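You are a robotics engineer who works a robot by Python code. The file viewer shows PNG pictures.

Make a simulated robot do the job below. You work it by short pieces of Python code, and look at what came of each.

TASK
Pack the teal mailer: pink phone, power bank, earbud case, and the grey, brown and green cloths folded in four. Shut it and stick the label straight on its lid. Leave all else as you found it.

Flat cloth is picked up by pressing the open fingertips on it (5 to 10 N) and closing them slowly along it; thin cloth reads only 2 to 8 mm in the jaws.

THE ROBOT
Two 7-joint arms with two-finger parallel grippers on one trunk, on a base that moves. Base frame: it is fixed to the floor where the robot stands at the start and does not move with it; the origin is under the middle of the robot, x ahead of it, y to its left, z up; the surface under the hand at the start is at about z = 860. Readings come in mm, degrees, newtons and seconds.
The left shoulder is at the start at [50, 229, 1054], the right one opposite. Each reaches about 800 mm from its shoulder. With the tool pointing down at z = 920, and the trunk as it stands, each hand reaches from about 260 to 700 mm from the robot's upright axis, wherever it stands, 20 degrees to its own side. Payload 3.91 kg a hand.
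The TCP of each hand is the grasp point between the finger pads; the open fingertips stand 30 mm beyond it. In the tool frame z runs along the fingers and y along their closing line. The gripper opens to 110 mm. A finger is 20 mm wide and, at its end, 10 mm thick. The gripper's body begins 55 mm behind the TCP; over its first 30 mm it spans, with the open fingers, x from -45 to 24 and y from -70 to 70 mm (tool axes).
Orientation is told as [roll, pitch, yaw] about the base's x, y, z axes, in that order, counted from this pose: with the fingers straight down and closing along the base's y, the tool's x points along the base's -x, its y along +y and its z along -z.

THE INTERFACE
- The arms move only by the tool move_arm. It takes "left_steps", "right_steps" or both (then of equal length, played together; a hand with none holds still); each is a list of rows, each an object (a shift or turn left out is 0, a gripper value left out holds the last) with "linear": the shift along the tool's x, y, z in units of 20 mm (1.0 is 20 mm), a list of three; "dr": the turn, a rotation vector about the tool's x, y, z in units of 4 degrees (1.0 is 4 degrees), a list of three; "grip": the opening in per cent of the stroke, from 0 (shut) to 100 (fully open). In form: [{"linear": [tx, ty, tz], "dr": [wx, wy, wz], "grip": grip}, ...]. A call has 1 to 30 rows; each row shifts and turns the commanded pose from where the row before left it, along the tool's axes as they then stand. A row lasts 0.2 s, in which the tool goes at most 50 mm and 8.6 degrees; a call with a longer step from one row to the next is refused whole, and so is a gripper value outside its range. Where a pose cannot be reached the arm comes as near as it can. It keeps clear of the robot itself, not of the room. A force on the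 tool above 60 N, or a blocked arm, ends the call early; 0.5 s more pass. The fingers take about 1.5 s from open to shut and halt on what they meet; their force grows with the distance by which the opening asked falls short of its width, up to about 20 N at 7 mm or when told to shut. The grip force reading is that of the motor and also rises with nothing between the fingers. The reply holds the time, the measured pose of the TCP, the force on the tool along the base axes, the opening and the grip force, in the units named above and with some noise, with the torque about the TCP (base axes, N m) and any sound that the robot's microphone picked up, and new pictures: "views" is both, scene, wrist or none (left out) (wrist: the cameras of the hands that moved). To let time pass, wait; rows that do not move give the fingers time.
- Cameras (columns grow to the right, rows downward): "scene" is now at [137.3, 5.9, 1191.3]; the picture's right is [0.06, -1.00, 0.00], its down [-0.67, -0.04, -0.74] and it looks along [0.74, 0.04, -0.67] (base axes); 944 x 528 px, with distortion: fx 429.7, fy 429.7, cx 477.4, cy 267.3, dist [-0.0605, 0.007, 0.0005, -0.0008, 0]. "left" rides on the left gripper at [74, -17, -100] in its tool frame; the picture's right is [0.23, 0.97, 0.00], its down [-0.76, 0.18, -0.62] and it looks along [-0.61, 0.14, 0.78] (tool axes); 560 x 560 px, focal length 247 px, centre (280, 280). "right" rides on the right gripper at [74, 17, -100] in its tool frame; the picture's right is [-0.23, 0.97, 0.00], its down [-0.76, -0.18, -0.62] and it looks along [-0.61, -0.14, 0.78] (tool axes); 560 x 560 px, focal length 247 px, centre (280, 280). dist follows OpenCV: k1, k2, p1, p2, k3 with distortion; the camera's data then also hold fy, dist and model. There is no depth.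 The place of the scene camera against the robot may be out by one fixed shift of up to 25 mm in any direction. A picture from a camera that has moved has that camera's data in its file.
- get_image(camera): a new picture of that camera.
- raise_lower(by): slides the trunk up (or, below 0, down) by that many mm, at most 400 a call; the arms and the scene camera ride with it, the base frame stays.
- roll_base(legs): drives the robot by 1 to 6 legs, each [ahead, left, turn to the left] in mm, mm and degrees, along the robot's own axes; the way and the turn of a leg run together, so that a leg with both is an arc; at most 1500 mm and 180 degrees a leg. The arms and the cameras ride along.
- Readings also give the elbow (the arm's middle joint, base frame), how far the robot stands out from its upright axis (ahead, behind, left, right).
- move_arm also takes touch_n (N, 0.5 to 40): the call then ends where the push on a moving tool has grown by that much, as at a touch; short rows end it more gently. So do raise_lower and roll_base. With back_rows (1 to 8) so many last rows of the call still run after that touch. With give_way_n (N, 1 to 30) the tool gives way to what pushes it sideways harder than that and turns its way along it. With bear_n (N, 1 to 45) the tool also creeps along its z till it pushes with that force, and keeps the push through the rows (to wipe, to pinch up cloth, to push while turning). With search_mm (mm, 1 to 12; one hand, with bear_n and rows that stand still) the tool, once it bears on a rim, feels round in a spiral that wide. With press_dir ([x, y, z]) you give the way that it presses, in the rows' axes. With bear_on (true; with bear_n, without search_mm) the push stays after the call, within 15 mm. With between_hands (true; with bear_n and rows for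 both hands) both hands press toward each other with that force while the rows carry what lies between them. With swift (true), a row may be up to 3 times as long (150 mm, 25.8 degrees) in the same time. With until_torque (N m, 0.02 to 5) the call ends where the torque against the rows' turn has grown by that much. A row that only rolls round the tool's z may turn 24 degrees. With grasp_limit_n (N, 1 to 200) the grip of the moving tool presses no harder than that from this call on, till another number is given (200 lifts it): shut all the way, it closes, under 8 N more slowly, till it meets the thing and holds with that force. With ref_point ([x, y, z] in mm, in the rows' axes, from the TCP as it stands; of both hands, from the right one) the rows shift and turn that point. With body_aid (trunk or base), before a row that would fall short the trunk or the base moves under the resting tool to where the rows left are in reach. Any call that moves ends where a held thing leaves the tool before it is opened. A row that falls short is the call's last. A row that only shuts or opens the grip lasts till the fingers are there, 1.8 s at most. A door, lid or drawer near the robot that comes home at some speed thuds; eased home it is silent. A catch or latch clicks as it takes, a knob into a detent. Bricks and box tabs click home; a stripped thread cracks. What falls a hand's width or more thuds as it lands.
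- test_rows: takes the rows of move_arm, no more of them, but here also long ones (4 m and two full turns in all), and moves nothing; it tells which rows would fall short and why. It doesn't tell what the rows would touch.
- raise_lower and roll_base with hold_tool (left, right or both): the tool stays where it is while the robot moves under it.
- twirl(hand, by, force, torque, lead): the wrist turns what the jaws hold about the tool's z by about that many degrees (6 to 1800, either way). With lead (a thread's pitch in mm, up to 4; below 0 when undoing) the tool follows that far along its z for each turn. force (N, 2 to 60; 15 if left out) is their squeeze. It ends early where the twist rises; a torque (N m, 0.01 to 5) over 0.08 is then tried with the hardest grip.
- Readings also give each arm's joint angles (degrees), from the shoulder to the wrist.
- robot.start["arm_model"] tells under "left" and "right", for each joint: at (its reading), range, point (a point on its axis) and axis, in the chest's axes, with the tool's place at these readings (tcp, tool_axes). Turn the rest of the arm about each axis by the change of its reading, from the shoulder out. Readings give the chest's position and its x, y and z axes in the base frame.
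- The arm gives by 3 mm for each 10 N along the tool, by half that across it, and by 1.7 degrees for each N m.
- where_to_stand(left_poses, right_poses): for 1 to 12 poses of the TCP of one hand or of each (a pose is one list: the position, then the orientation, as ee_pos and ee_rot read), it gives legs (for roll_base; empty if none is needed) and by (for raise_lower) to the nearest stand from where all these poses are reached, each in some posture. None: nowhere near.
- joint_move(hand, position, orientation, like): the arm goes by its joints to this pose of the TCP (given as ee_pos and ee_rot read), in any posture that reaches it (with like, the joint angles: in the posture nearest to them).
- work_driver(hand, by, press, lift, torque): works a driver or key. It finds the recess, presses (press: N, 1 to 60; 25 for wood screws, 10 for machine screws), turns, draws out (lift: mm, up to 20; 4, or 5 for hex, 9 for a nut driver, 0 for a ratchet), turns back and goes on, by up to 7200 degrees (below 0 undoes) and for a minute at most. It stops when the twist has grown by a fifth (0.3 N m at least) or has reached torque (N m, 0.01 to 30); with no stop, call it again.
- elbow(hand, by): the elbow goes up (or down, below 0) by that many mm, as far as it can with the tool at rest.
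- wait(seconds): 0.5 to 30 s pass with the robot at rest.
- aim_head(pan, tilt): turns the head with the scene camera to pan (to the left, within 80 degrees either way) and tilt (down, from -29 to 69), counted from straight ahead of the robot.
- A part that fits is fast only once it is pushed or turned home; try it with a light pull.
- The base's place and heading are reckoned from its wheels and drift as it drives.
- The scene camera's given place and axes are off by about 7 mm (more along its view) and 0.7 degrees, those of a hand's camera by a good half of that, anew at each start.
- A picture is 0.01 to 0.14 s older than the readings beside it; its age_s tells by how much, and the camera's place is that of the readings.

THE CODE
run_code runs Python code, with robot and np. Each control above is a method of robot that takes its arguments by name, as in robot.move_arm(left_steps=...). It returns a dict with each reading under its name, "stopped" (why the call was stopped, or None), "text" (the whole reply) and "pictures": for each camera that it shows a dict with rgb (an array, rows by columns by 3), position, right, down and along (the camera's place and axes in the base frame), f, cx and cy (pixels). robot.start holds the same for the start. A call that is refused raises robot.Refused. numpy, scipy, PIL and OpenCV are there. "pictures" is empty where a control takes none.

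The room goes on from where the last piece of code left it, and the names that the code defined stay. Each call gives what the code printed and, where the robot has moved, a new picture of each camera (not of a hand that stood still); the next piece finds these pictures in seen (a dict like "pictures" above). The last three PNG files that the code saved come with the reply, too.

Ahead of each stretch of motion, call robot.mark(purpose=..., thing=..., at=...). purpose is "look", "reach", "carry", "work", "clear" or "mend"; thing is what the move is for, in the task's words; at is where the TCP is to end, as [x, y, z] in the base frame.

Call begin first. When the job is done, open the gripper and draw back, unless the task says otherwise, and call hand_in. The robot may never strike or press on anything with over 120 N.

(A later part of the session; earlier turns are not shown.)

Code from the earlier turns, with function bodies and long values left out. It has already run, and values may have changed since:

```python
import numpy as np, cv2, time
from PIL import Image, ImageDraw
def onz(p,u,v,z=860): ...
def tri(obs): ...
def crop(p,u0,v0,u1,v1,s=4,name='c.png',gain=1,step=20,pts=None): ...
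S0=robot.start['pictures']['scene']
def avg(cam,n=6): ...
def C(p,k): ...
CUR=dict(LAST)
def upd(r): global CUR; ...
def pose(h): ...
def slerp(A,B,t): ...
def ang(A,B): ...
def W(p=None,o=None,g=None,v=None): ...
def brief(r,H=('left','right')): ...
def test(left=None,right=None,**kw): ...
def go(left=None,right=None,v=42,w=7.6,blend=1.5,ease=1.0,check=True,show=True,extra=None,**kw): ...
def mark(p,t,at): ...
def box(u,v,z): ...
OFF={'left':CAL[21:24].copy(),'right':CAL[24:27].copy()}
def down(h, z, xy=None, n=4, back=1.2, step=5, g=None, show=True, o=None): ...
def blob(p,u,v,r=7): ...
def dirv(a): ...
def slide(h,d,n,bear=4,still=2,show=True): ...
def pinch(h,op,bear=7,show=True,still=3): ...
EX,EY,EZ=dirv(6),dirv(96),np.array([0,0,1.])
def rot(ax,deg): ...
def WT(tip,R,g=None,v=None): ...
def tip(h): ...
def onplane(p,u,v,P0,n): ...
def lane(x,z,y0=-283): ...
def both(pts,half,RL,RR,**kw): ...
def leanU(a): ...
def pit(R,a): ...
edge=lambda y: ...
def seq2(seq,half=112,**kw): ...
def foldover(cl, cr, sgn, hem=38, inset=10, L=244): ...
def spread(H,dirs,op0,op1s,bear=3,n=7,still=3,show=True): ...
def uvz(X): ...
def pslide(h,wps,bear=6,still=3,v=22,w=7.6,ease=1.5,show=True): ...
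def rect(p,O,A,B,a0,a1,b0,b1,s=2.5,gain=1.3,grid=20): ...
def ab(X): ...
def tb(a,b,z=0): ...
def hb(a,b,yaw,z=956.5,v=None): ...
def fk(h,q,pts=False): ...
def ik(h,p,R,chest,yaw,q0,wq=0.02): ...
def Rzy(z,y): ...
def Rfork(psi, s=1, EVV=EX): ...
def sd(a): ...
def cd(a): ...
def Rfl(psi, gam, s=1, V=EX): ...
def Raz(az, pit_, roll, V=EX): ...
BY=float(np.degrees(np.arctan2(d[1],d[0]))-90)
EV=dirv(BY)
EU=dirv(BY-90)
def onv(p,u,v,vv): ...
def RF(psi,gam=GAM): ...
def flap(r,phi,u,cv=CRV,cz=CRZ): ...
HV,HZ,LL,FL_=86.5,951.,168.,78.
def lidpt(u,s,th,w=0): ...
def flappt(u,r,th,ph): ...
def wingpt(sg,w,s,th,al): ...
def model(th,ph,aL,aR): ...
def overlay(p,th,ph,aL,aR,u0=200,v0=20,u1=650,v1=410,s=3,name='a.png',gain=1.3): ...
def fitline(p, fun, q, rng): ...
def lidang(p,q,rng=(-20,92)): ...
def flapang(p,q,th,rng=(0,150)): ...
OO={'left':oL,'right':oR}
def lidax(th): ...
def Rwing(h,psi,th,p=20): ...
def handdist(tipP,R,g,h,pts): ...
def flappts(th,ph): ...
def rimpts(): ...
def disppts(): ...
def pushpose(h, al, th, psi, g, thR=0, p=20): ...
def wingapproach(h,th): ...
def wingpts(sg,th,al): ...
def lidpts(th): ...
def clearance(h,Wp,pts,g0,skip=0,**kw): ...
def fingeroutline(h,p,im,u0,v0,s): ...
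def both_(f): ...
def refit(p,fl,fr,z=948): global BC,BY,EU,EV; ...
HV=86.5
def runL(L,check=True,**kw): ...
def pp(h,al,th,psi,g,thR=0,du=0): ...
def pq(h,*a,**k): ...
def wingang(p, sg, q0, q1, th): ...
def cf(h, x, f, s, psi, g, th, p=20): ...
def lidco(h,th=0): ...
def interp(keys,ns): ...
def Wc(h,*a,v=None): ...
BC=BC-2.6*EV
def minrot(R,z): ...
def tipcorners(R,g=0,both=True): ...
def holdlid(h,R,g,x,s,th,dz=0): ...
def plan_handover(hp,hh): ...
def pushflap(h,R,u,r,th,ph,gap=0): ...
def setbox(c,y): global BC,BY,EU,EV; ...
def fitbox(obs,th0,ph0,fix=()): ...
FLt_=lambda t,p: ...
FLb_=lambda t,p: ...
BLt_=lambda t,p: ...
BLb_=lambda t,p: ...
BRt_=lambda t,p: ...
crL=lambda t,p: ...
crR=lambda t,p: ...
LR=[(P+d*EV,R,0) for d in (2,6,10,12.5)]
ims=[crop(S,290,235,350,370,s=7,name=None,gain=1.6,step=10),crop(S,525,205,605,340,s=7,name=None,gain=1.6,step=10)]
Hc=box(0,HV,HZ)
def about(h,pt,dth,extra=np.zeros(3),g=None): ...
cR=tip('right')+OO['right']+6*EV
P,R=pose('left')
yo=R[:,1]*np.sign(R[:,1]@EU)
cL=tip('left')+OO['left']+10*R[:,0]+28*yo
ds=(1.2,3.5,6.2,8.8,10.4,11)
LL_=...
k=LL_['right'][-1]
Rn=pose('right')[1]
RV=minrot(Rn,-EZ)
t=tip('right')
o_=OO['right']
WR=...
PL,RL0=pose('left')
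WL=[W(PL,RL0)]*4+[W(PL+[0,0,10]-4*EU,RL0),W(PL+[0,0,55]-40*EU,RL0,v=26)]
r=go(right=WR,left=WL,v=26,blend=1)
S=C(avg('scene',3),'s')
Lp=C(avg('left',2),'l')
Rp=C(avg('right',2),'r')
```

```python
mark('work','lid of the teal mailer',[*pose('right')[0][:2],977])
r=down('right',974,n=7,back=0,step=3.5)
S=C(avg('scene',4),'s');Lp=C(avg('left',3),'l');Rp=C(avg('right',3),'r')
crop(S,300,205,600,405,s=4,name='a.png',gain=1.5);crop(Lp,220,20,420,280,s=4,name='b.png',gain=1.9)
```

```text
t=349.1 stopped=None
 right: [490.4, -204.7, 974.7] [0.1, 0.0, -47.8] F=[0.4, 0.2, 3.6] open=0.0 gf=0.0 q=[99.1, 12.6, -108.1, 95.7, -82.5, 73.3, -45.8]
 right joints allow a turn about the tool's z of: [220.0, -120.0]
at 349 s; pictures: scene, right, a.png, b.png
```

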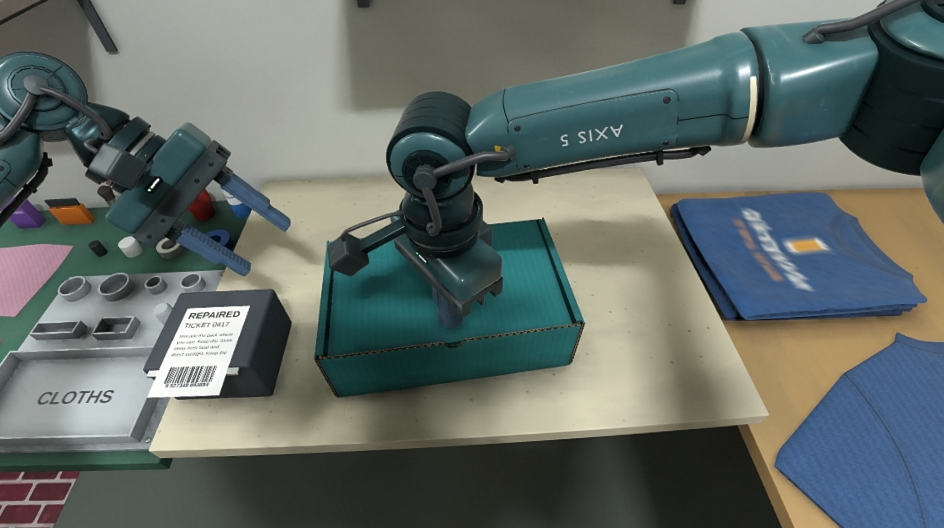

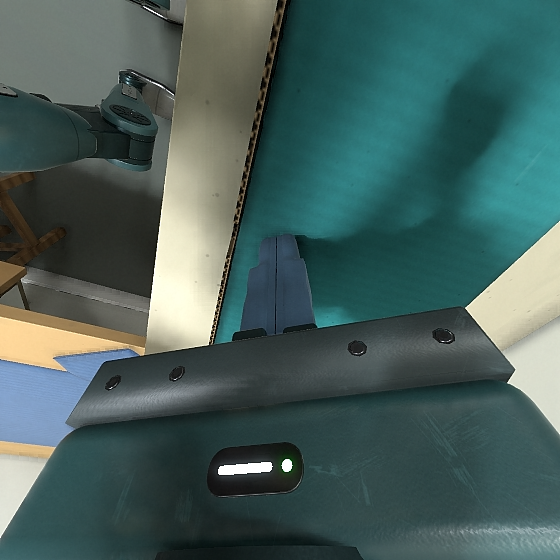

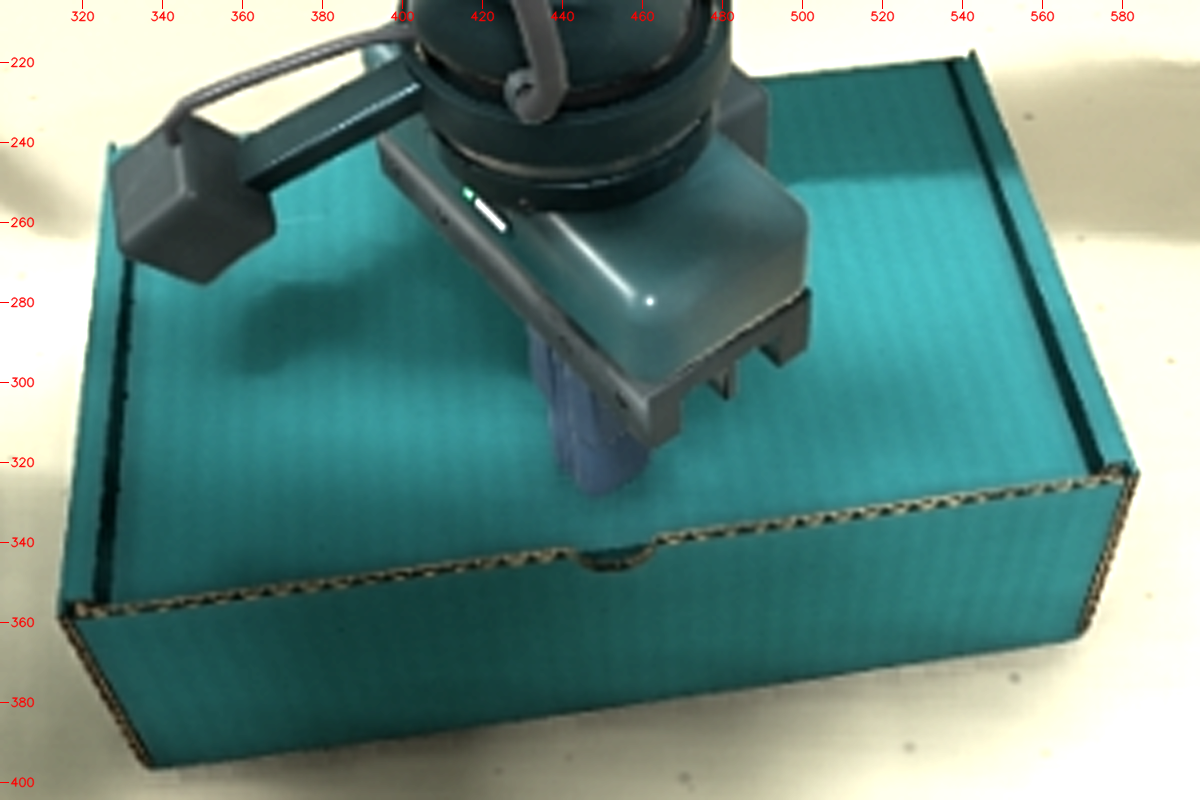

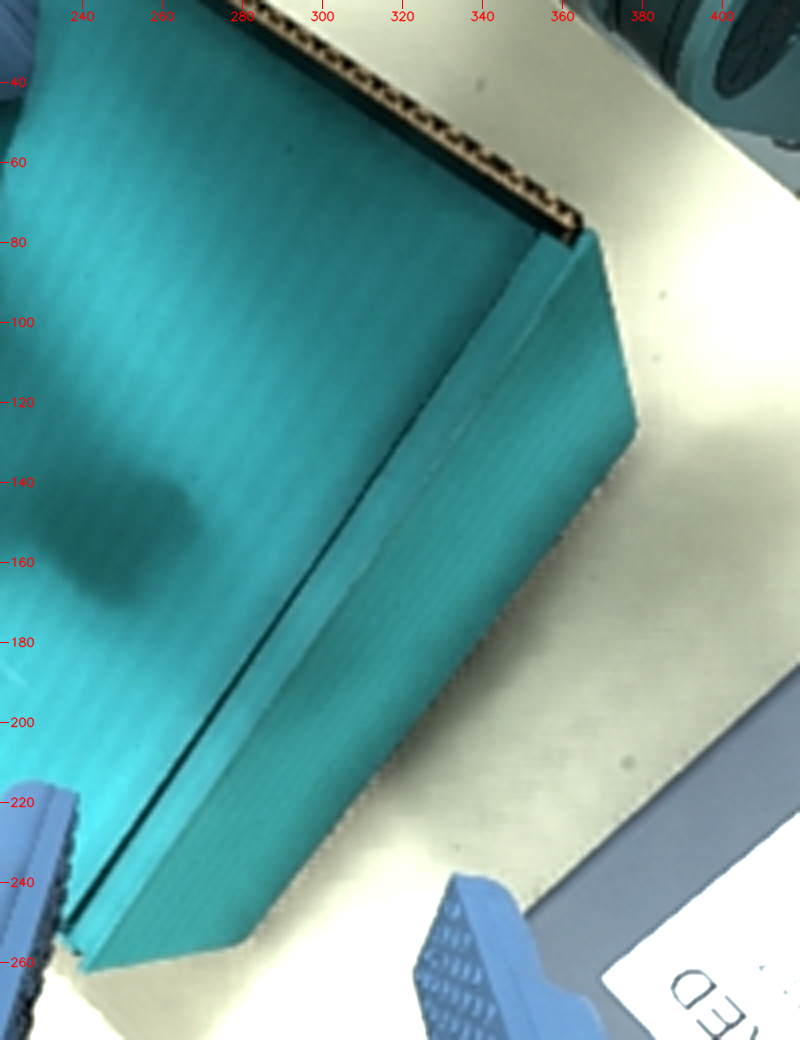

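```python
t=tip('right');Rn=pose('right')[1]
mark('clear','lid of the teal mailer',box(150,0,1040))
r=go(right=[WT(t+[0,0,30],Rn,v=12),WT(box(150,0,1010),Rn)],v=34)
time.sleep(1.5)
S=C(avg('scene',8),'s');Lp=C(avg('left',4),'l');Rp=C(avg('right',4),'r')
crop(S,300,205,600,405,s=4,name='a.png',gain=1.5);crop(Lp,220,20,420,280,s=4,name='b.png',gain=1.9)
```

```text
t=351.5 stopped=None
 right: [577.3, -340.7, 1038.7] [0.0, -0.1, -47.9] F=[0.7, 0.4, -0.2] open=0.0 gf=0.0 q=[104.7, 32.4, -106.5, 92.0, -77.9, 81.4, -69.5]
 right joints allow a turn about the tool's z of: [250.0, -100.0]
at 352 s; pictures: scene, right, a.png, b.png
```

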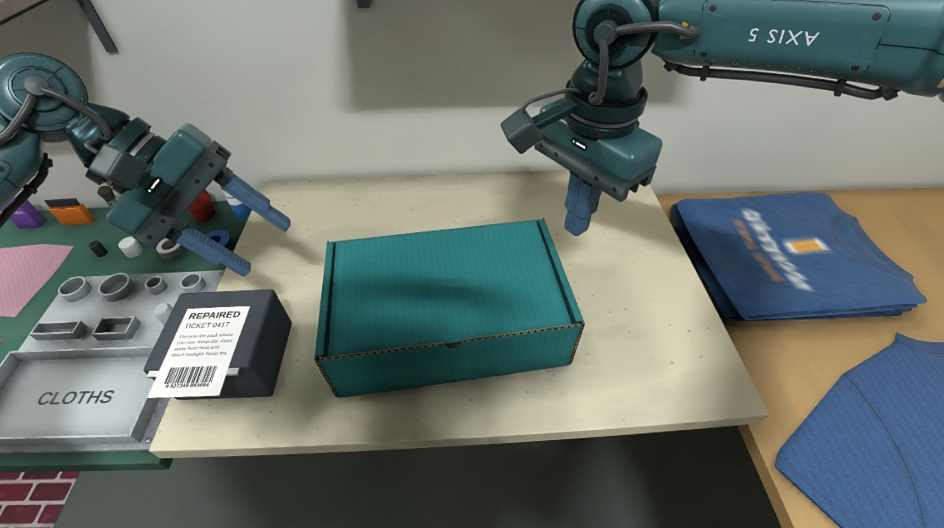

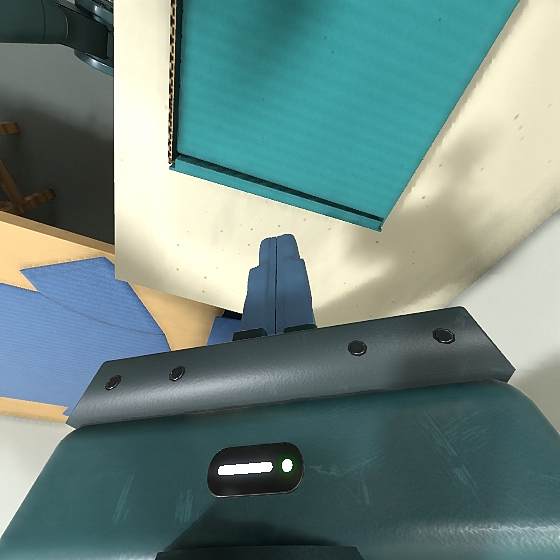

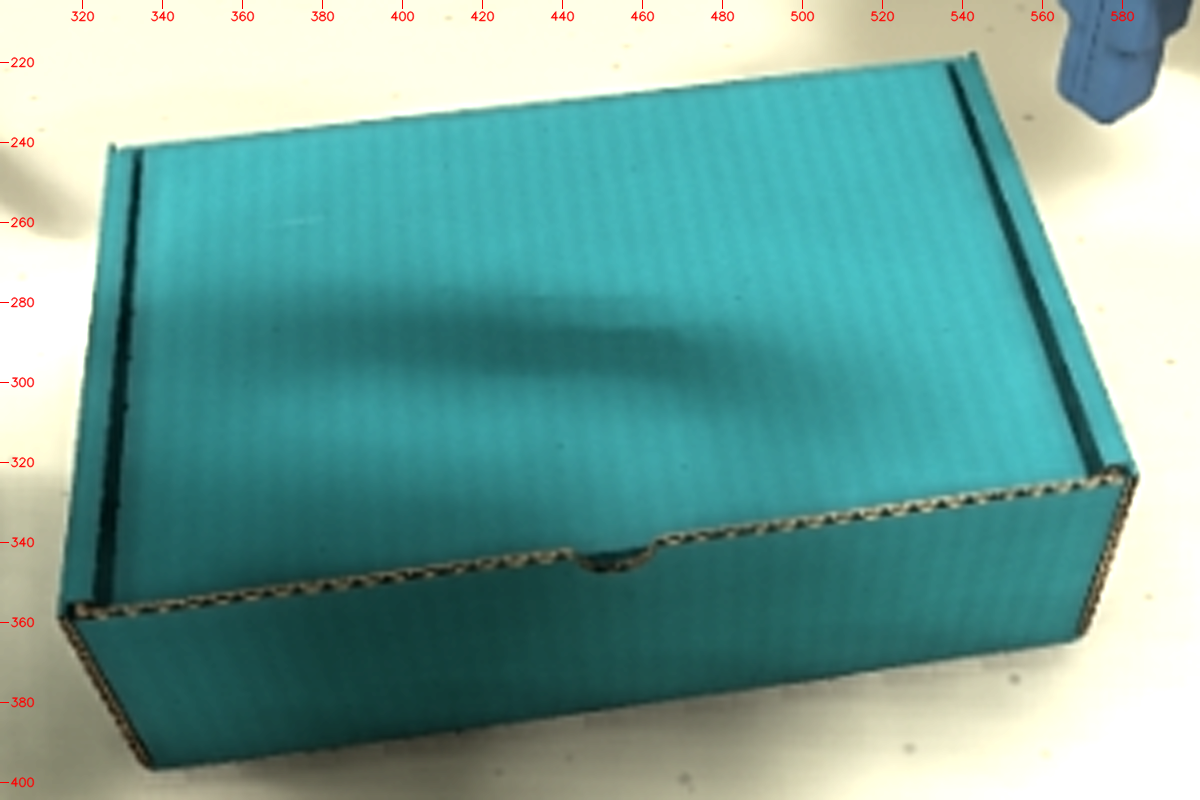

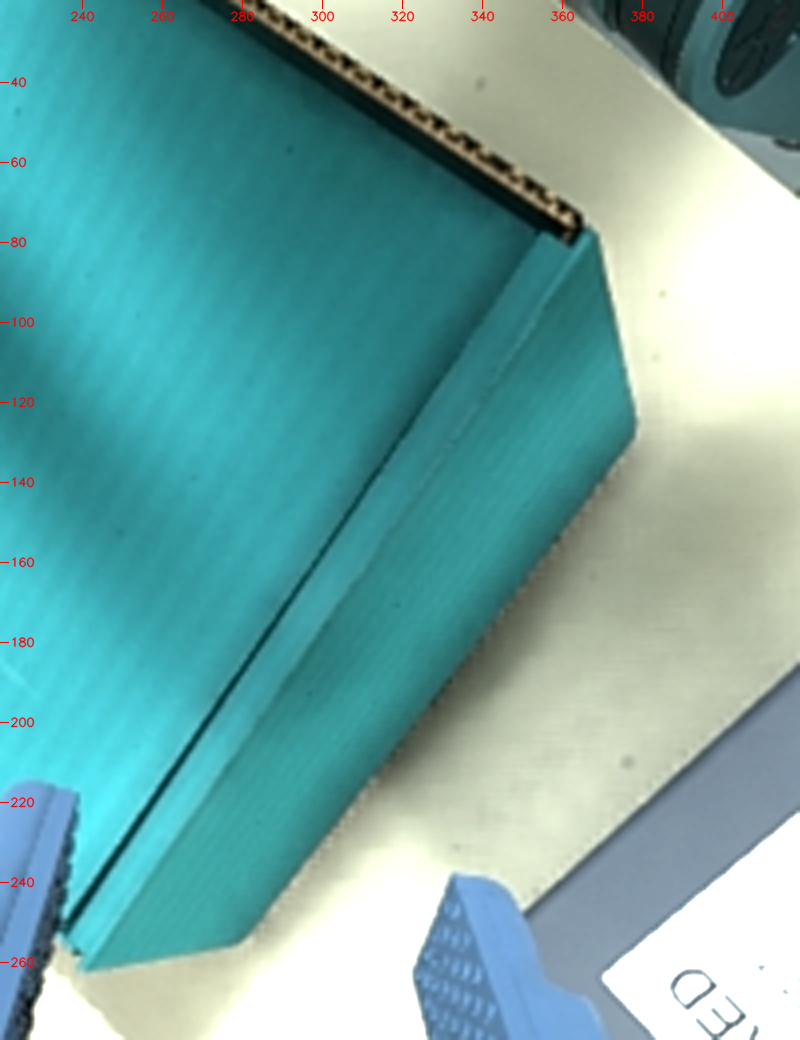

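```python
SC_=S;LC_=Lp;RC_=Rp
refit(S,(313.8,358.6),(584.3,323.5))
print(uvz(onz(S,327,240.5,948)),uvz(onz(S,543,217.5,948)))
crop(S,130,280,300,410,s=7,name='a.png',gain=1.0,step=10);crop(Lp,340,130,560,380,s=5,name='b.png',gain=1.1,step=10)
crop(S0,340,200,500,345,s=7,name='c.png',gain=1.0,step=10)
```

```text
box 11.41 [ 547.9 -193.6    0. ] 289.4
[-144.6   89.8  948. ] [144.1  90.6 948. ]
at 352 s; pictures: a.png, b.png, c.png
```

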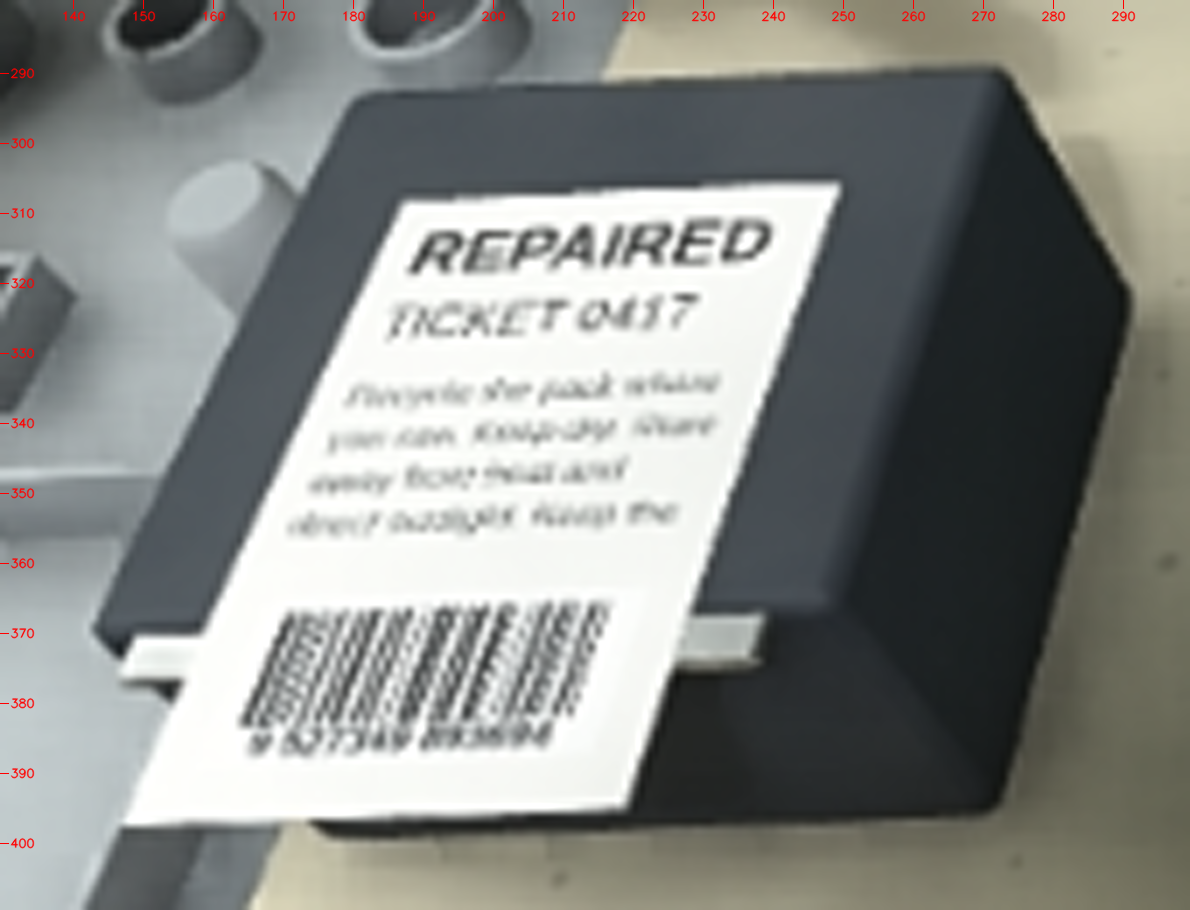

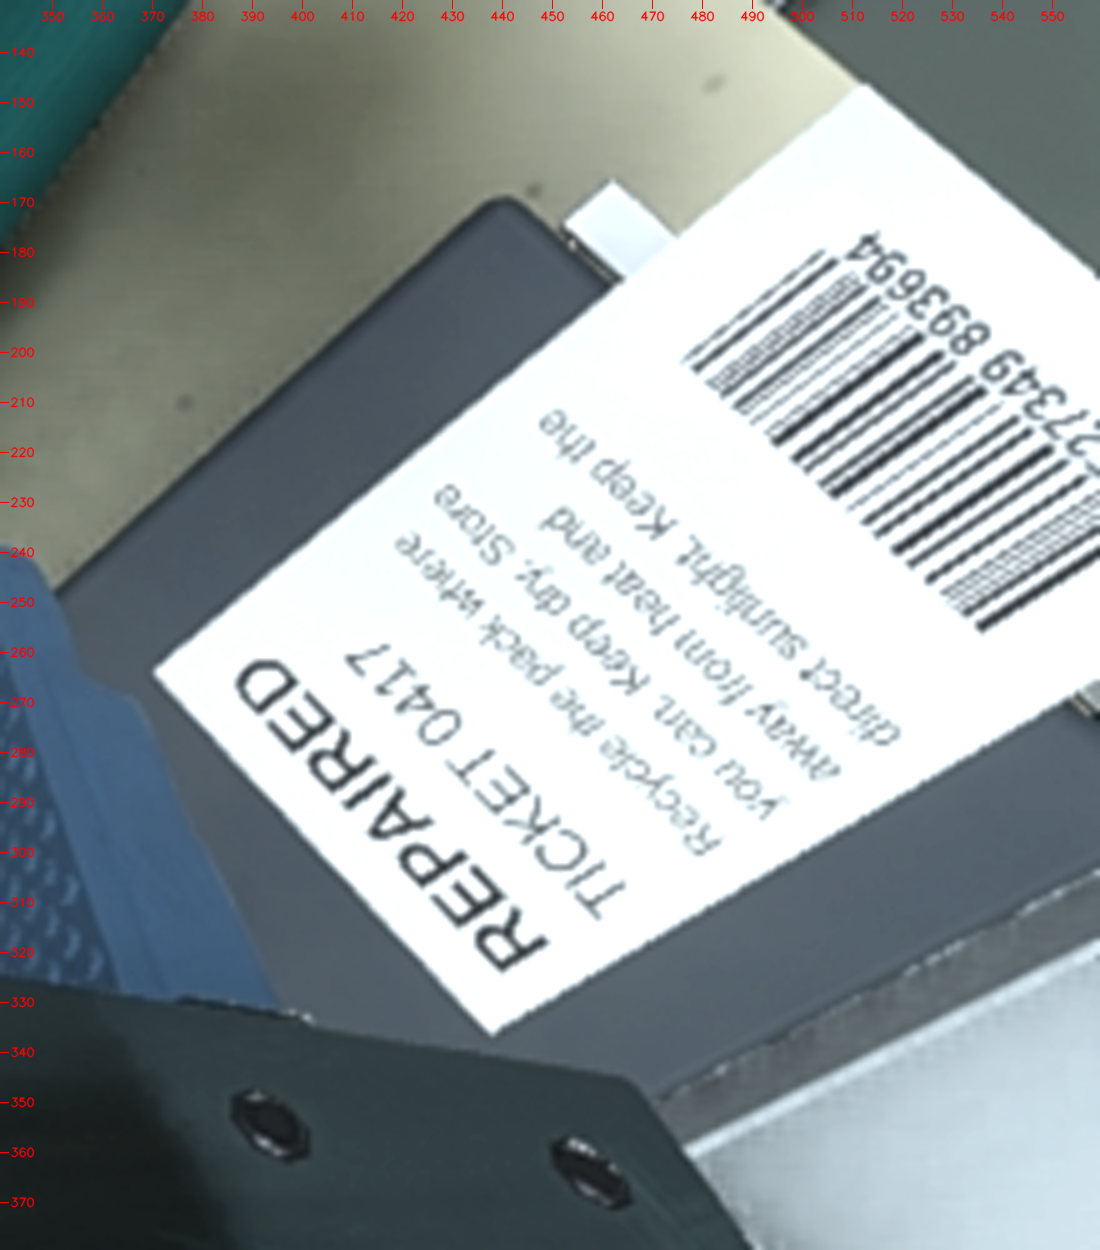

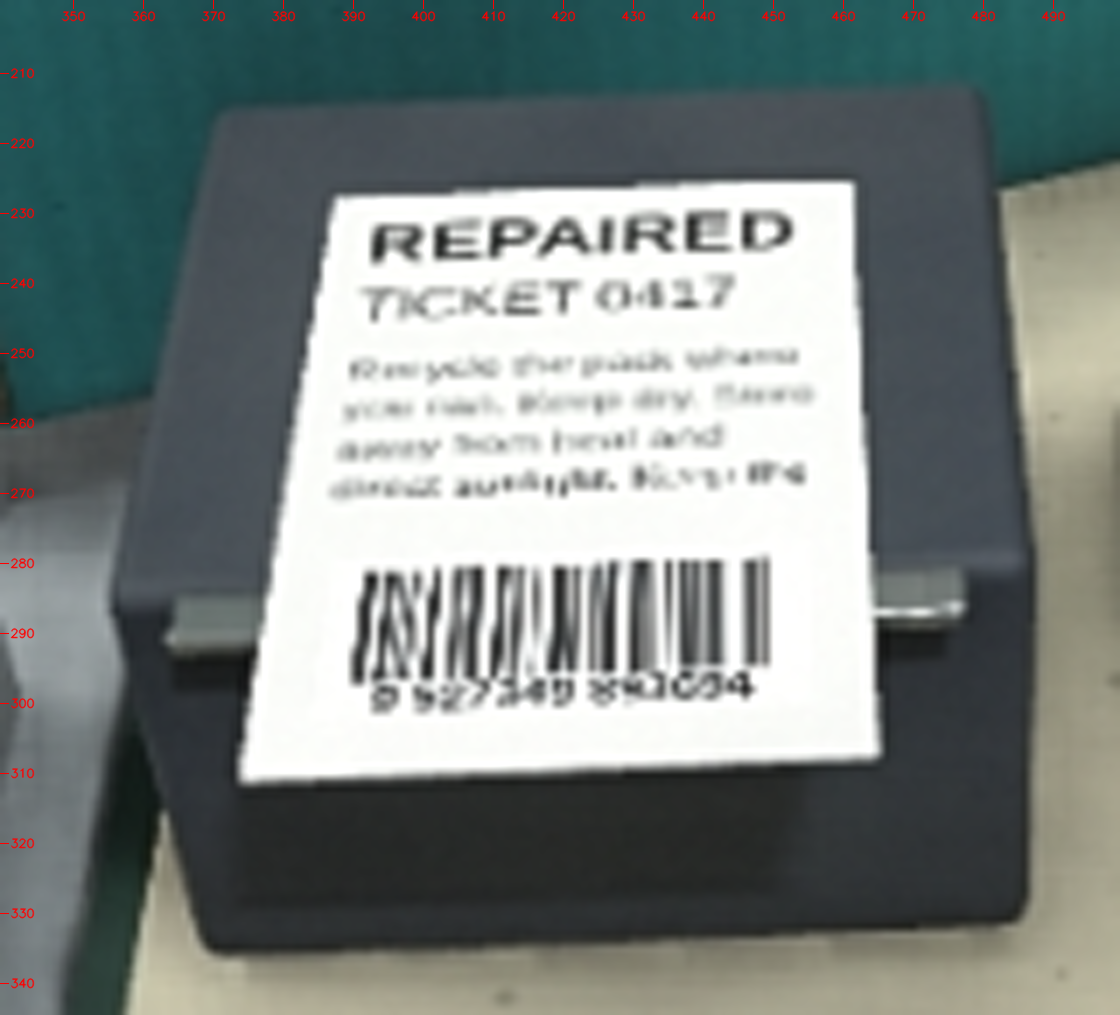

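```python
LB={}
for n,a,b in [('TL',(187,308.3),(438,336.7)),('TR',(249.5,305.5),(370,263.7)),('BR',(219,395),(512.5,146)),('bar',(238,374),(462,165.5))]:
    X,e=tri([(S,*a),(Lp,*b)]);LB[n]=X;print(n,ab(X),e,ab(onz(S,*a,930)))
LB['BL']=onz(S,146.7,397.6,LB['BR'][2]);print('BL',ab(LB['BL']))
for z in (930,934):
    q={n:onz(S,*a,z) for n,a in [('TL',(187,308.3)),('TR',(249.5,305.5)),('BR',(219,395)),('BL',(146.7,397.6))]}
    d=(q['TL']+q['TR']-q['BL']-q['BR'])/2;w=(q['TL']-q['TR']+q['BL']-q['BR'])/2
    print(z,np.linalg.norm(d),np.linalg.norm(w),np.degrees(np.arctan2(d[1],d[0])),np.degrees(np.arctan2(w[1],w[0]))-90)
print(CUR['chest position'],CUR['trunk travel left (down, up)'],CUR['left_joint angles'],CUR['left_elbow'])
```

```text
TL [141.3 -31.7 931.1] [0.3, 0.3] [142.1 -30.5 930. ]
TR [ 141.2 -108.2  931.8] [0.3, 0.3] [ 142.4 -106.9  930. ]
BR [  27.6 -108.   929.6] [0.2, 0.2] [  27.3 -108.   930. ]
bar [  51.8 -119.9  928.3] [0.0, 0.0] [  50.8 -120.8  930. ]
BL [ 27.3 -31.3 929.6]
930 114.9940423390154 76.37746377471308 6.567398080988973 6.210443149606903
934 113.86428857864944 75.62709684133485 6.56739808098897 6.210443149606903
[71.8, -249.5, 1206.6] [-426.0, 77.0] [54.4, 48.6, -41.0, 91.5, -79.6, 91.4, -119.0] [259.0, 224.9, 1094.1]
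at 352 s; pictures: none, as the robot has not moved
```

```python
LY=6.3
def Rlab(yaw,dl,pitch=0):
    # jaws level with a label whose long axis has this yaw; tool slanted by dl in the label's plane; label pitched far end down
    V=dirv(yaw);R=Rzy(dirv(yaw+dl),-EZ);return rot(np.cross(EZ,V),pitch)@R
LN=tb(27.5,-69.5,930)    # middle of the label's near edge
def labtip(dl,ov=18.5): return (ov-10*sd(abs(dl)))   # how far the tip's middle is past the near edge
PL,RL0=pose('left');tl=tip('left')
for dl in (0,-12,-22,-32):
    Rg=Rlab(LY,dl);gt=LN+labtip(dl)*dirv(LY)+3*sd(-dl)*-EY
    pre=gt-45*Rg[:,2]
    WL=[WT(tb(40,-90,1015),slerp(RL0,Rg,.6)),WT(pre+[0,0,25]-8*Rg[:,2],slerp(RL0,Rg,.95)),WT(pre,Rg),WT(gt,Rg)]
    t1_=test(left=WL)['text']
    Rp2=Rlab(BY,dl,14)
    W2=[WT(gt-25*EX+[0,0,25],Rg),WT(tb(10,-120,1020),Rg),WT(box(22,-45,1010),Rlab(BY,dl,5)),WT(box(22,-42,964),Rp2),WT(box(22,-90,975),Rp2)]
    print(dl,np.round(Rg[:,0],1),round(ang(RL0,Rg)),t1_[:260],'\n   ->',test(left=WL+W2)['text'][:300])
```

```text
0 [ 0.1 -1.   0. ] 96 left hand would fall short: row 8, 9, 10, 11, 12, 14, 15 (row 8: joint 4, 5 at its end (1 is at the shoulder); short by 10.0 mm and 4.0 degrees; another posture of the arm reaches the last pose; with body_aid the robot looks for a place from which the rows are 
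   -> left hand would fall short: row 8, 9, 10, 11, 12, 14, 16, 17, 18, 19, 20, 21, 22, 23, 24, 25, 26, 27 (row 8: joint 4, 5 at its end (1 is at the shoulder); short by 10.0 mm and 4.0 degrees; another posture of the arm reaches the last pose; with body_aid the robot looks for a place from which the rows
-12 [-0.1 -1.   0. ] 87 every row is in reach 
   -> left hand would fall short: row 16, 17, 18 (row 16: joint 4 at its end (1 is at the shoulder); short by 8.0 mm and 0.0 degrees; the last pose is in reach with the trunk moved by -50.0 mm; with body_aid the robot looks for a place from which the rows are in reach)
-22 [-0.3 -1.   0. ] 80 left hand would fall short: row 11, 12 (row 11: the arm would meet the robot's body; short by 5.0 mm and 1.0 degrees; another posture of the arm reaches the last pose; with body_aid the robot looks for a place from which the rows are in reach) 
   -> left hand would fall short: row 11, 12, 15, 16, 17, 18, 19, 20, 21, 22, 25 (row 11: the arm would meet the robot's body; short by 7.0 mm and 2.0 degrees; another posture of the arm reaches the last pose; with body_aid the robot looks for a place from which the rows are in reach)
-32 [-0.4 -0.9  0. ] 74 left hand would fall short: row 11 (row 11: the arm would meet the robot's body; short by 18.0 mm and 1.0 degrees; another posture of the arm reaches the last pose; with body_aid the robot looks for a place from which the rows are in reach) 
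   -> left hand would fall short: row 11, 16, 17, 18, 19, 20, 23, 24 (row 11: the arm would meet the robot's body; short by 13.0 mm and 1.0 degrees; another posture of the arm reaches the last pose; with body_aid the robot looks for a place from which the rows are in reach)
at 352 s; pictures: scene
```

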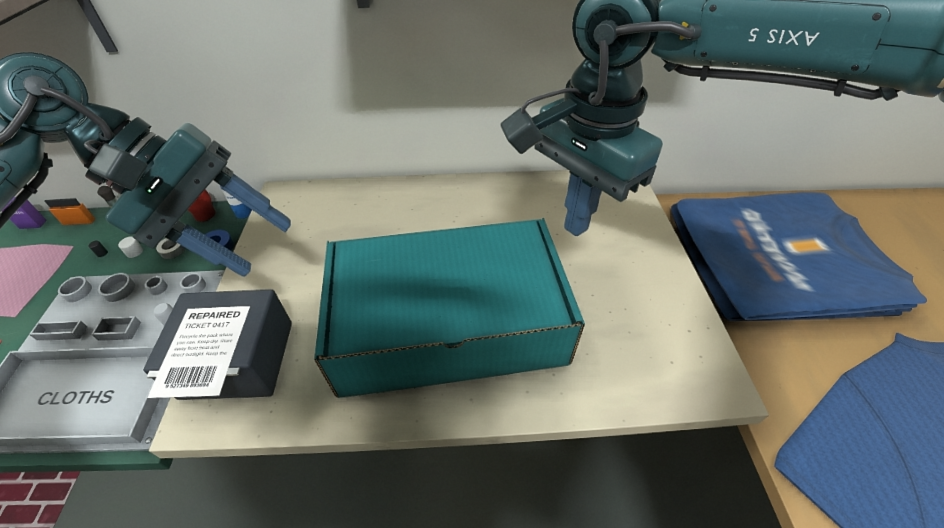

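```python
for dl in (-8,-12,-16):
    Rg=Rlab(LY,dl);gt=LN+labtip(dl)*dirv(LY)
    pre=gt-38*Rg[:,2]
    WL=[WT(tb(55,-90,1010),slerp(RL0,Rg,.55)),WT(pre+[0,0,30]-4*Rg[:,2],slerp(RL0,Rg,.93)),WT(pre,Rg),WT(gt,Rg)]
    print(dl,test(left=WL)['text'][:200],clearance('left',WL[:3],disppts()+rimpts(),40))
    for pt in (0,12,25,40):
        Rp2=Rlab(BY,dl,pt)
        W2=[WT(gt-15*EX+[0,0,15],Rg),WT(tb(50,-90,995),Rg),WT(tb(75,-220,1005),Rlab(BY,dl,pt/3)),WT(box(22,-42,1000),Rlab(BY,dl,pt/2)),WT(box(22,-42,966),Rp2),WT(box(22,-90,975+pt*.7),Rp2)]
        print('    ',pt,test(left=WL+W2)['text'][:230])
```

```text
-8 every row is in reach [59.7, 57.3, 55.2, 53.5, 52.3, 50.8, 46.4, 38.3, 27.1, 17.1, 17.1, 22.1, 25.1]
     0 every row is in reach
     12 left hand would fall short: row 25 (row 25: joint 6, 7 at its end (1 is at the shoulder); short by 5.0 mm and 0.0 degrees; the last pose is in reach with the trunk moved by -50.0 mm; with body_aid the robot looks for a place from 
     25 left hand would fall short: row 17 (row 17: joint 4 at its end (1 is at the shoulder); short by 10.0 mm and 1.0 degrees; another posture of the arm reaches the last pose; with body_aid the robot looks for a place from which the ro
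     40 left hand would fall short: row 17, 18, 19, 27 (row 17: joint 4 at its end (1 is at the shoulder); short by 31.0 mm and 3.0 degrees; another posture of the arm reaches the last pose; with body_aid the robot looks for a place from 
-12 every row is in reach [59.7, 57.3, 55.1, 53.5, 52.2, 50.6, 46.2, 38.2, 27.2, 16.7, 17.2, 21.3, 24.7]
     0 every row is in reach
     12 every row is in reach
     25 left hand would fall short: row 17 (row 17: joint 4 at its end (1 is at the shoulder); short by 9.0 mm and 1.0 degrees; another posture of the arm reaches the last pose; with body_aid the robot looks for a place from which the row
     40 left hand would fall short: row 17, 18, 19, 26, 27 (row 17: joint 4 at its end (1 is at the shoulder); short by 31.0 mm and 3.0 degrees; another posture of the arm reaches the last pose; with body_aid the robot looks for a place f
-16 left hand would fall short: row 12 (row 12: the arm would meet the robot's body; short by 30.0 mm and 4.0 degrees; another posture of the arm reaches the last pose; with body_aid the robot looks for a [59.7, 57.3, 55.1, 53.4, 52.1, 50.5, 45.9, 38.1, 27.2, 16.4, 16.2, 20.5, 24.1]
     0 left hand would fall short: row 12, 15, 16, 17, 18, 19, 23, 24 (row 12: the arm would meet the robot's body; short by 24.0 mm and 4.0 degrees; the last pose is in reach with the trunk moved by -100.0 mm; with body_aid the robot lo
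     12 left hand would fall short: row 12, 15, 16, 17, 18, 19, 20, 21, 23, 24 (row 12: the arm would meet the robot's body; short by 26.0 mm and 4.0 degrees; another posture of the arm reaches the last pose; with body_aid the robot looks
     25 left hand would fall short: row 12, 15, 16, 17, 18, 19, 20, 21, 22, 23, 24, 25 (row 12: the arm would meet the robot's body; short by 24.0 mm and 4.0 degrees; another posture of the arm reaches the last pose; with body_aid the rob
     40 left hand would fall short: row 12, 15, 16, 17, 18, 19, 20, 21, 22, 23, 24, 25, 26 (row 12: the arm would meet the robot's body; short by 27.0 mm and 4.0 degrees; another posture of the arm reaches the last pose; with body_aid the
at 352 s; pictures: scene
```

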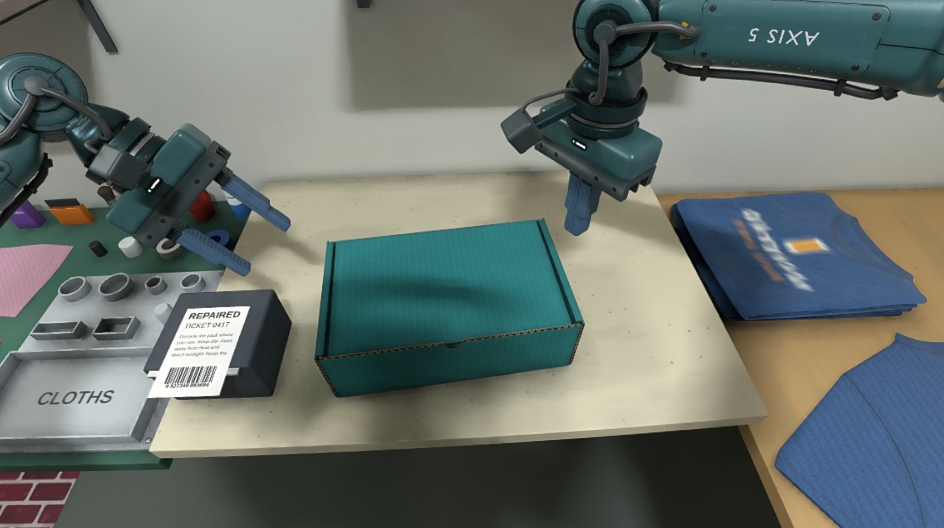

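```python
mark('reach','label',pose('left')[0]-110*dirv(5.6))
r=upd(robot.roll_base(legs=[[-110,0,0]]));brief(r);print(r['robot x, y, heading'])
S=C(avg('scene',8),'s');Lp=C(avg('left',4),'l')
PL,RL0=pose('left');print(ab(tip('left')))
for dl in (0,-8,-14):
    Rg=Rlab(LY,dl);gt=LN+labtip(dl)*dirv(LY)
    pre=gt-42*Rg[:,2]
    WL=[WT(tb(5,-105,990),slerp(RL0,Rg,.65)),WT(pre+[0,0,16]-4*Rg[:,2],slerp(RL0,Rg,.96)),WT(pre,Rg),WT(gt,Rg)]
    print(dl,test(left=WL)['text'][:200],min(clearance('left',WL[:3],disppts()+rimpts(),40)))
    for pt in (0,12,25,40):
        Rp2=Rlab(BY,dl,pt)
        W2=[WT(gt-25*EX+[0,0,15],Rg),WT(tb(30,-90,995),Rg),WT(tb(65,-220,1005),Rlab(BY,dl,pt/3)),WT(box(22,-42,1000),Rlab(BY,dl,pt/2)),WT(box(22,-42,966),Rp2),WT(box(22,-90,975+pt*.7),Rp2)]
        print('    ',pt,test(left=WL+W2)['text'][:230])
```

```text
t=353.2 stopped=None
 left: [424.5, 2.6, 1036.5] [-34.0, 17.8, 26.0] F=[-0.1, 0.0, 0.0] open=56.2 gf=0.0 q=[54.4, 48.6, -41.1, 91.4, -79.6, 91.4, -119.1]
 right: [470.2, -351.0, 1038.7] [0.0, -0.2, -47.9] F=[0.5, 0.4, -0.3] open=0.0 gf=0.0 q=[104.7, 32.3, -106.5, 91.9, -77.9, 81.4, -69.5]
[-33.1, -260.0, 5.8]
[  50.7 -152.3 1012.8]
0 every row is in reach 25.9
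     0 left hand would fall short: row 17, 18, 19, 20, 21, 22, 23, 24 (row 17: the arm would meet the robot's body; short by 24.0 mm and 1.0 degrees; another posture of the arm reaches the last pose; with body_aid the robot looks for a p
     12 left hand would fall short: row 17, 18, 19, 20, 21, 22, 23, 24 (row 17: the arm would meet the robot's body; short by 22.0 mm and 1.0 degrees; another posture of the arm reaches the last pose; with body_aid the robot looks for a p
     25 left hand would fall short: row 17, 18, 19, 20, 21, 22, 23, 24, 25 (row 17: the arm would meet the robot's body; short by 22.0 mm and 1.0 degrees; another posture of the arm reaches the last pose; with body_aid the robot looks for
     40 left hand would fall short: row 17, 18, 19, 20, 21, 22, 23, 24, 25, 26 (row 17: the arm would meet the robot's body; short by 25.0 mm and 2.0 degrees; another posture of the arm reaches the last pose; with body_aid the robot looks
-8 every row is in reach 25.9
     0 left hand would fall short: row 17, 18, 19, 20, 21, 22, 23 (row 17: the arm would meet the robot's body; short by 10.0 mm and 0.0 degrees; another posture of the arm reaches the last pose; with body_aid the robot looks for a place
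     12 left hand would fall short: row 17, 18, 19, 20, 21, 22, 23 (row 17: the arm would meet the robot's body; short by 10.0 mm and 1.0 degrees; another posture of the arm reaches the last pose; with body_aid the robot looks for a place
     25 left hand would fall short: row 17, 18, 19, 20, 21, 22, 23, 24, 25 (row 17: the arm would meet the robot's body; short by 9.0 mm and 1.0 degrees; another posture of the arm reaches the last pose; with body_aid the robot looks for 
     40 left hand would fall short: row 17, 18, 19, 20, 21, 22, 23, 24, 25 (row 17: the arm would meet the robot's body; short by 20.0 mm and 2.0 degrees; another posture of the arm reaches the last pose; with body_aid the robot looks for
-14 every row is in reach 24.7
     0 every row is in reach
     12 every row is in reach
     25 every row is in reach
     40 every row is in reach
at 353 s; pictures: scene, right, left
```

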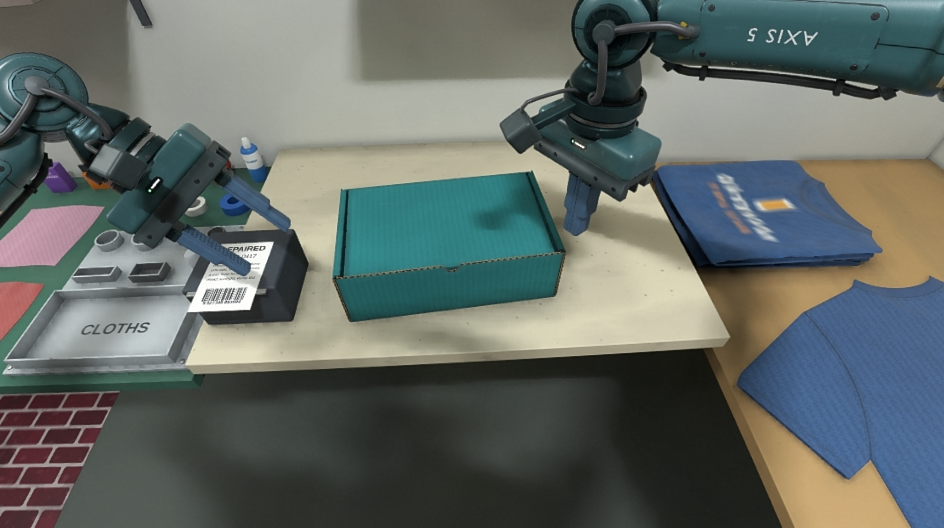

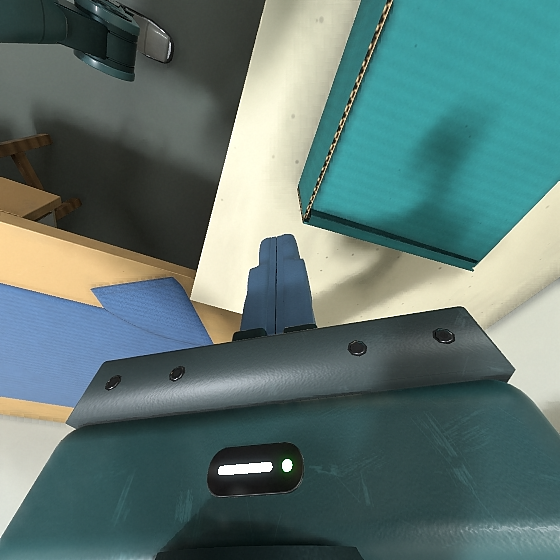

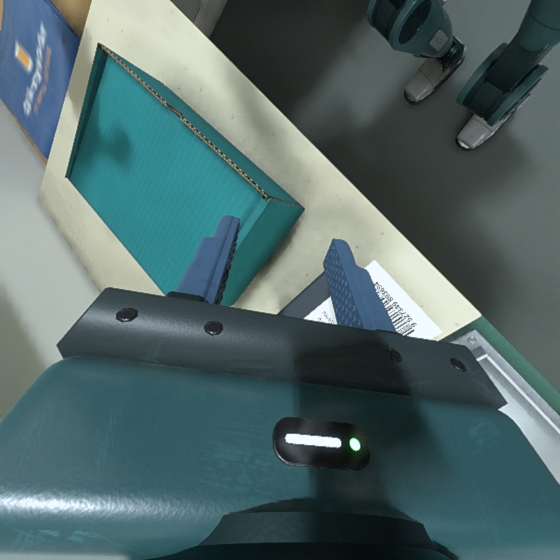

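```python
SD=S;LD=Lp
crop(S,170,220,320,330,s=7,name='c.png',gain=1.0,step=10)
print('BR',ab(onz(S,250.5,309.5,930)),'BL',ab(onz(S,188.5,311.5,930)),'TR',ab(onz(S,273,242,931)),[ab(tri([(S,250.5,309.5),(Lp,373,261)])[0])])
DL=-18
Rg=Rlab(LY,DL);gt=LN+labtip(DL)*dirv(LY)+2*-EY;pre=gt-40*Rg[:,2];oL=OFF['left'].copy()
WL=[WT(tb(5,-105,990),slerp(RL0,Rg,.65),g=32),WT(pre-oL+[0,0,16]-4*Rg[:,2],slerp(RL0,Rg,.96)),WT(pre-oL,Rg,v=20)]
ok=True
for pt in (0,12,25,40):
    Rp2=Rlab(BY,DL,pt)
    W2=[WT(gt,Rg),WT(gt-25*EX+[0,0,15],Rg),WT(tb(30,-90,995),Rg),WT(tb(65,-220,1005),Rlab(BY,DL,pt/3)),WT(box(22,-42,1000),Rlab(BY,DL,pt/2)),WT(box(22,-42,966),Rp2),WT(box(22,-90,975+pt*.7),Rp2)]
    tt=test(left=WL+W2)['text'];print(pt,tt[:200]);ok&=tt.startswith('every')
if ok:
    mark('reach','label',gt-30*Rg[:,2])
    r=go(left=WL,v=30);print(r['left_elbow'])
    S=C(avg('scene',6),'s');Lp=C(avg('left',4),'l')
    crop(Lp,170,100,400,330,s=5,name='a.png',gain=1.1,step=10);crop(S,130,220,320,400,s=6,name='b.png',gain=1.2,step=10)
```

```text
BR [  28.  -109.2  930. ] BL [ 28.9 -33.7 930. ] TR [ 141.3 -107.3  931. ] [array([  30.8, -107.5,  926.8])]
0 left hand would fall short: row 18, 19, 20, 21, 22, 23, 25 (row 18: the arm would meet the robot's body; short by 9.0 mm and 0.0 degrees; another posture of the arm reaches the last pose; with body_ai
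12 left hand would fall short: row 18, 19, 20, 21, 22, 23 (row 18: the arm would meet the robot's body; short by 20.0 mm and 1.0 degrees; another posture of the arm reaches the last pose; with body_aid t
25 left hand would fall short: row 18, 19, 20, 21, 22, 23, 24, 25, 26 (row 18: the arm would meet the robot's body; short by 19.0 mm and 1.0 degrees; another posture of the arm reaches the last pose; wit
40 left hand would fall short: row 18, 19, 20, 21, 22, 23, 25, 26, 27 (row 18: the arm would meet the robot's body; short by 20.0 mm and 2.0 degrees; another posture of the arm reaches the last pose; wit
at 353 s; pictures: scene, c.png
```

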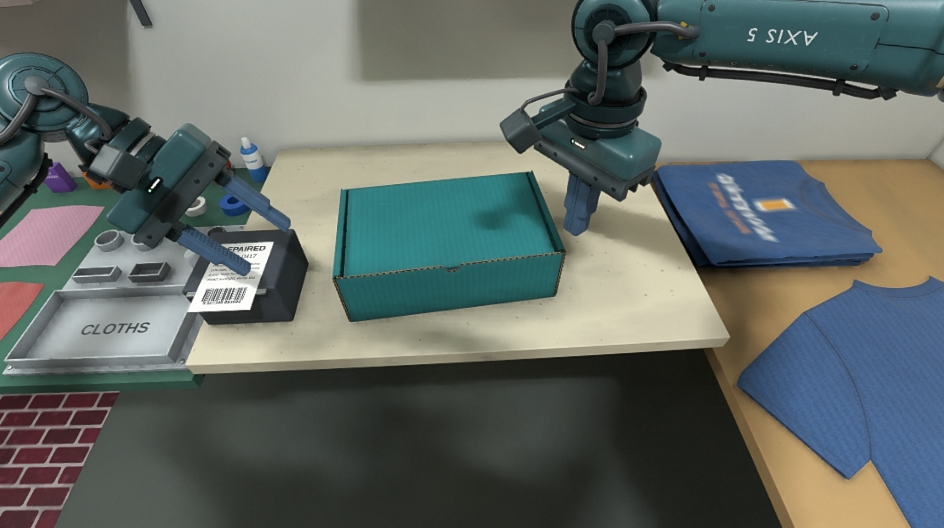

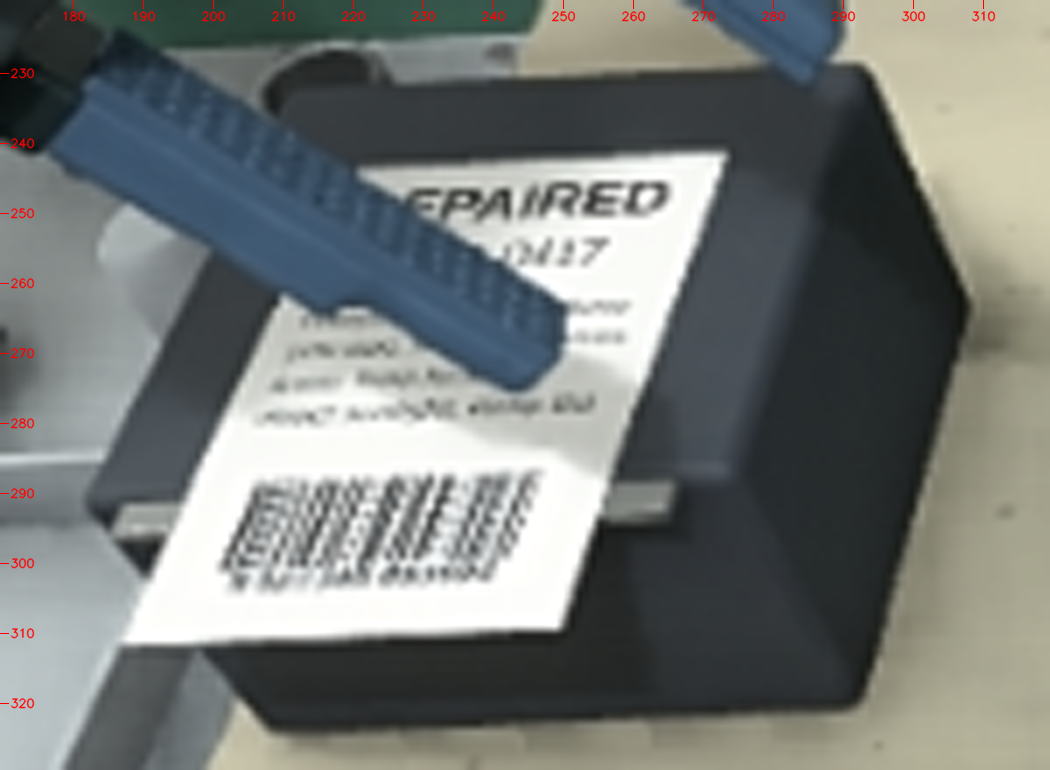

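```python
def mk(dl,path,pt):
    Rg=Rlab(LY,dl);gt=LN+labtip(dl)*dirv(LY)+2*-EY-oL;pre=gt-40*Rg[:,2]
    WL=[WT(tb(5,-105,990),slerp(RL0,Rg,.65),g=32),WT(pre+[0,0,16]-4*Rg[:,2],slerp(RL0,Rg,.96)),WT(pre,Rg,v=20)]
    Rp2=Rlab(BY,dl,pt)
    if path==0: mid=[WT(tb(30,-90,995),Rg),WT(tb(65,-220,1005),Rlab(BY,dl,pt/3))]
    elif path==1: mid=[WT(tb(60,-80,1010),Rg),WT(tb(110,-200,1020),Rlab(BY,dl,pt/3))]
    elif path==2: mid=[WT(tb(30,-90,1020),Rlab(LY,dl,10)),WT(tb(70,-200,1040),Rlab(BY,dl,max(pt/2,15)))]
    else: mid=[WT(tb(30,-90,995),Rlab(LY-10,dl)),WT(tb(80,-220,1005),Rlab(BY-15,dl,pt/3))]
    return WL,[WT(gt,Rg),WT(gt-25*EX+[0,0,15],Rg)]+mid+[WT(box(22,-42,1000),Rlab(BY,dl,pt/2)),WT(box(22,-42,966),Rp2),WT(box(22,-90,975+pt*.7),Rp2)]
for dl in (-10,-14,-18,-22,-27):
    out=[]
    for path in range(4):
        s_=''
        for pt in (10,30):
            a,b=mk(dl,path,pt);tt=test(left=a+b)['text']
            s_+='ok ' if tt.startswith('every') else ('body ' if 'body;' in tt else 'lim ')
        out.append(s_)
    print(dl,out)
```

```text
-10 ['body body ', 'body body ', 'body body ', 'body body ']
-14 ['ok body ', 'body ok ', 'ok ok ', 'ok body ']
-18 ['body body ', 'body body ', 'body body ', 'body body ']
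-22 ['body body ', 'body body ', 'body body ', 'body body ']
-27 ['body body ', 'body body ', 'body body ', 'body body ']
at 353 s; pictures: scene
```

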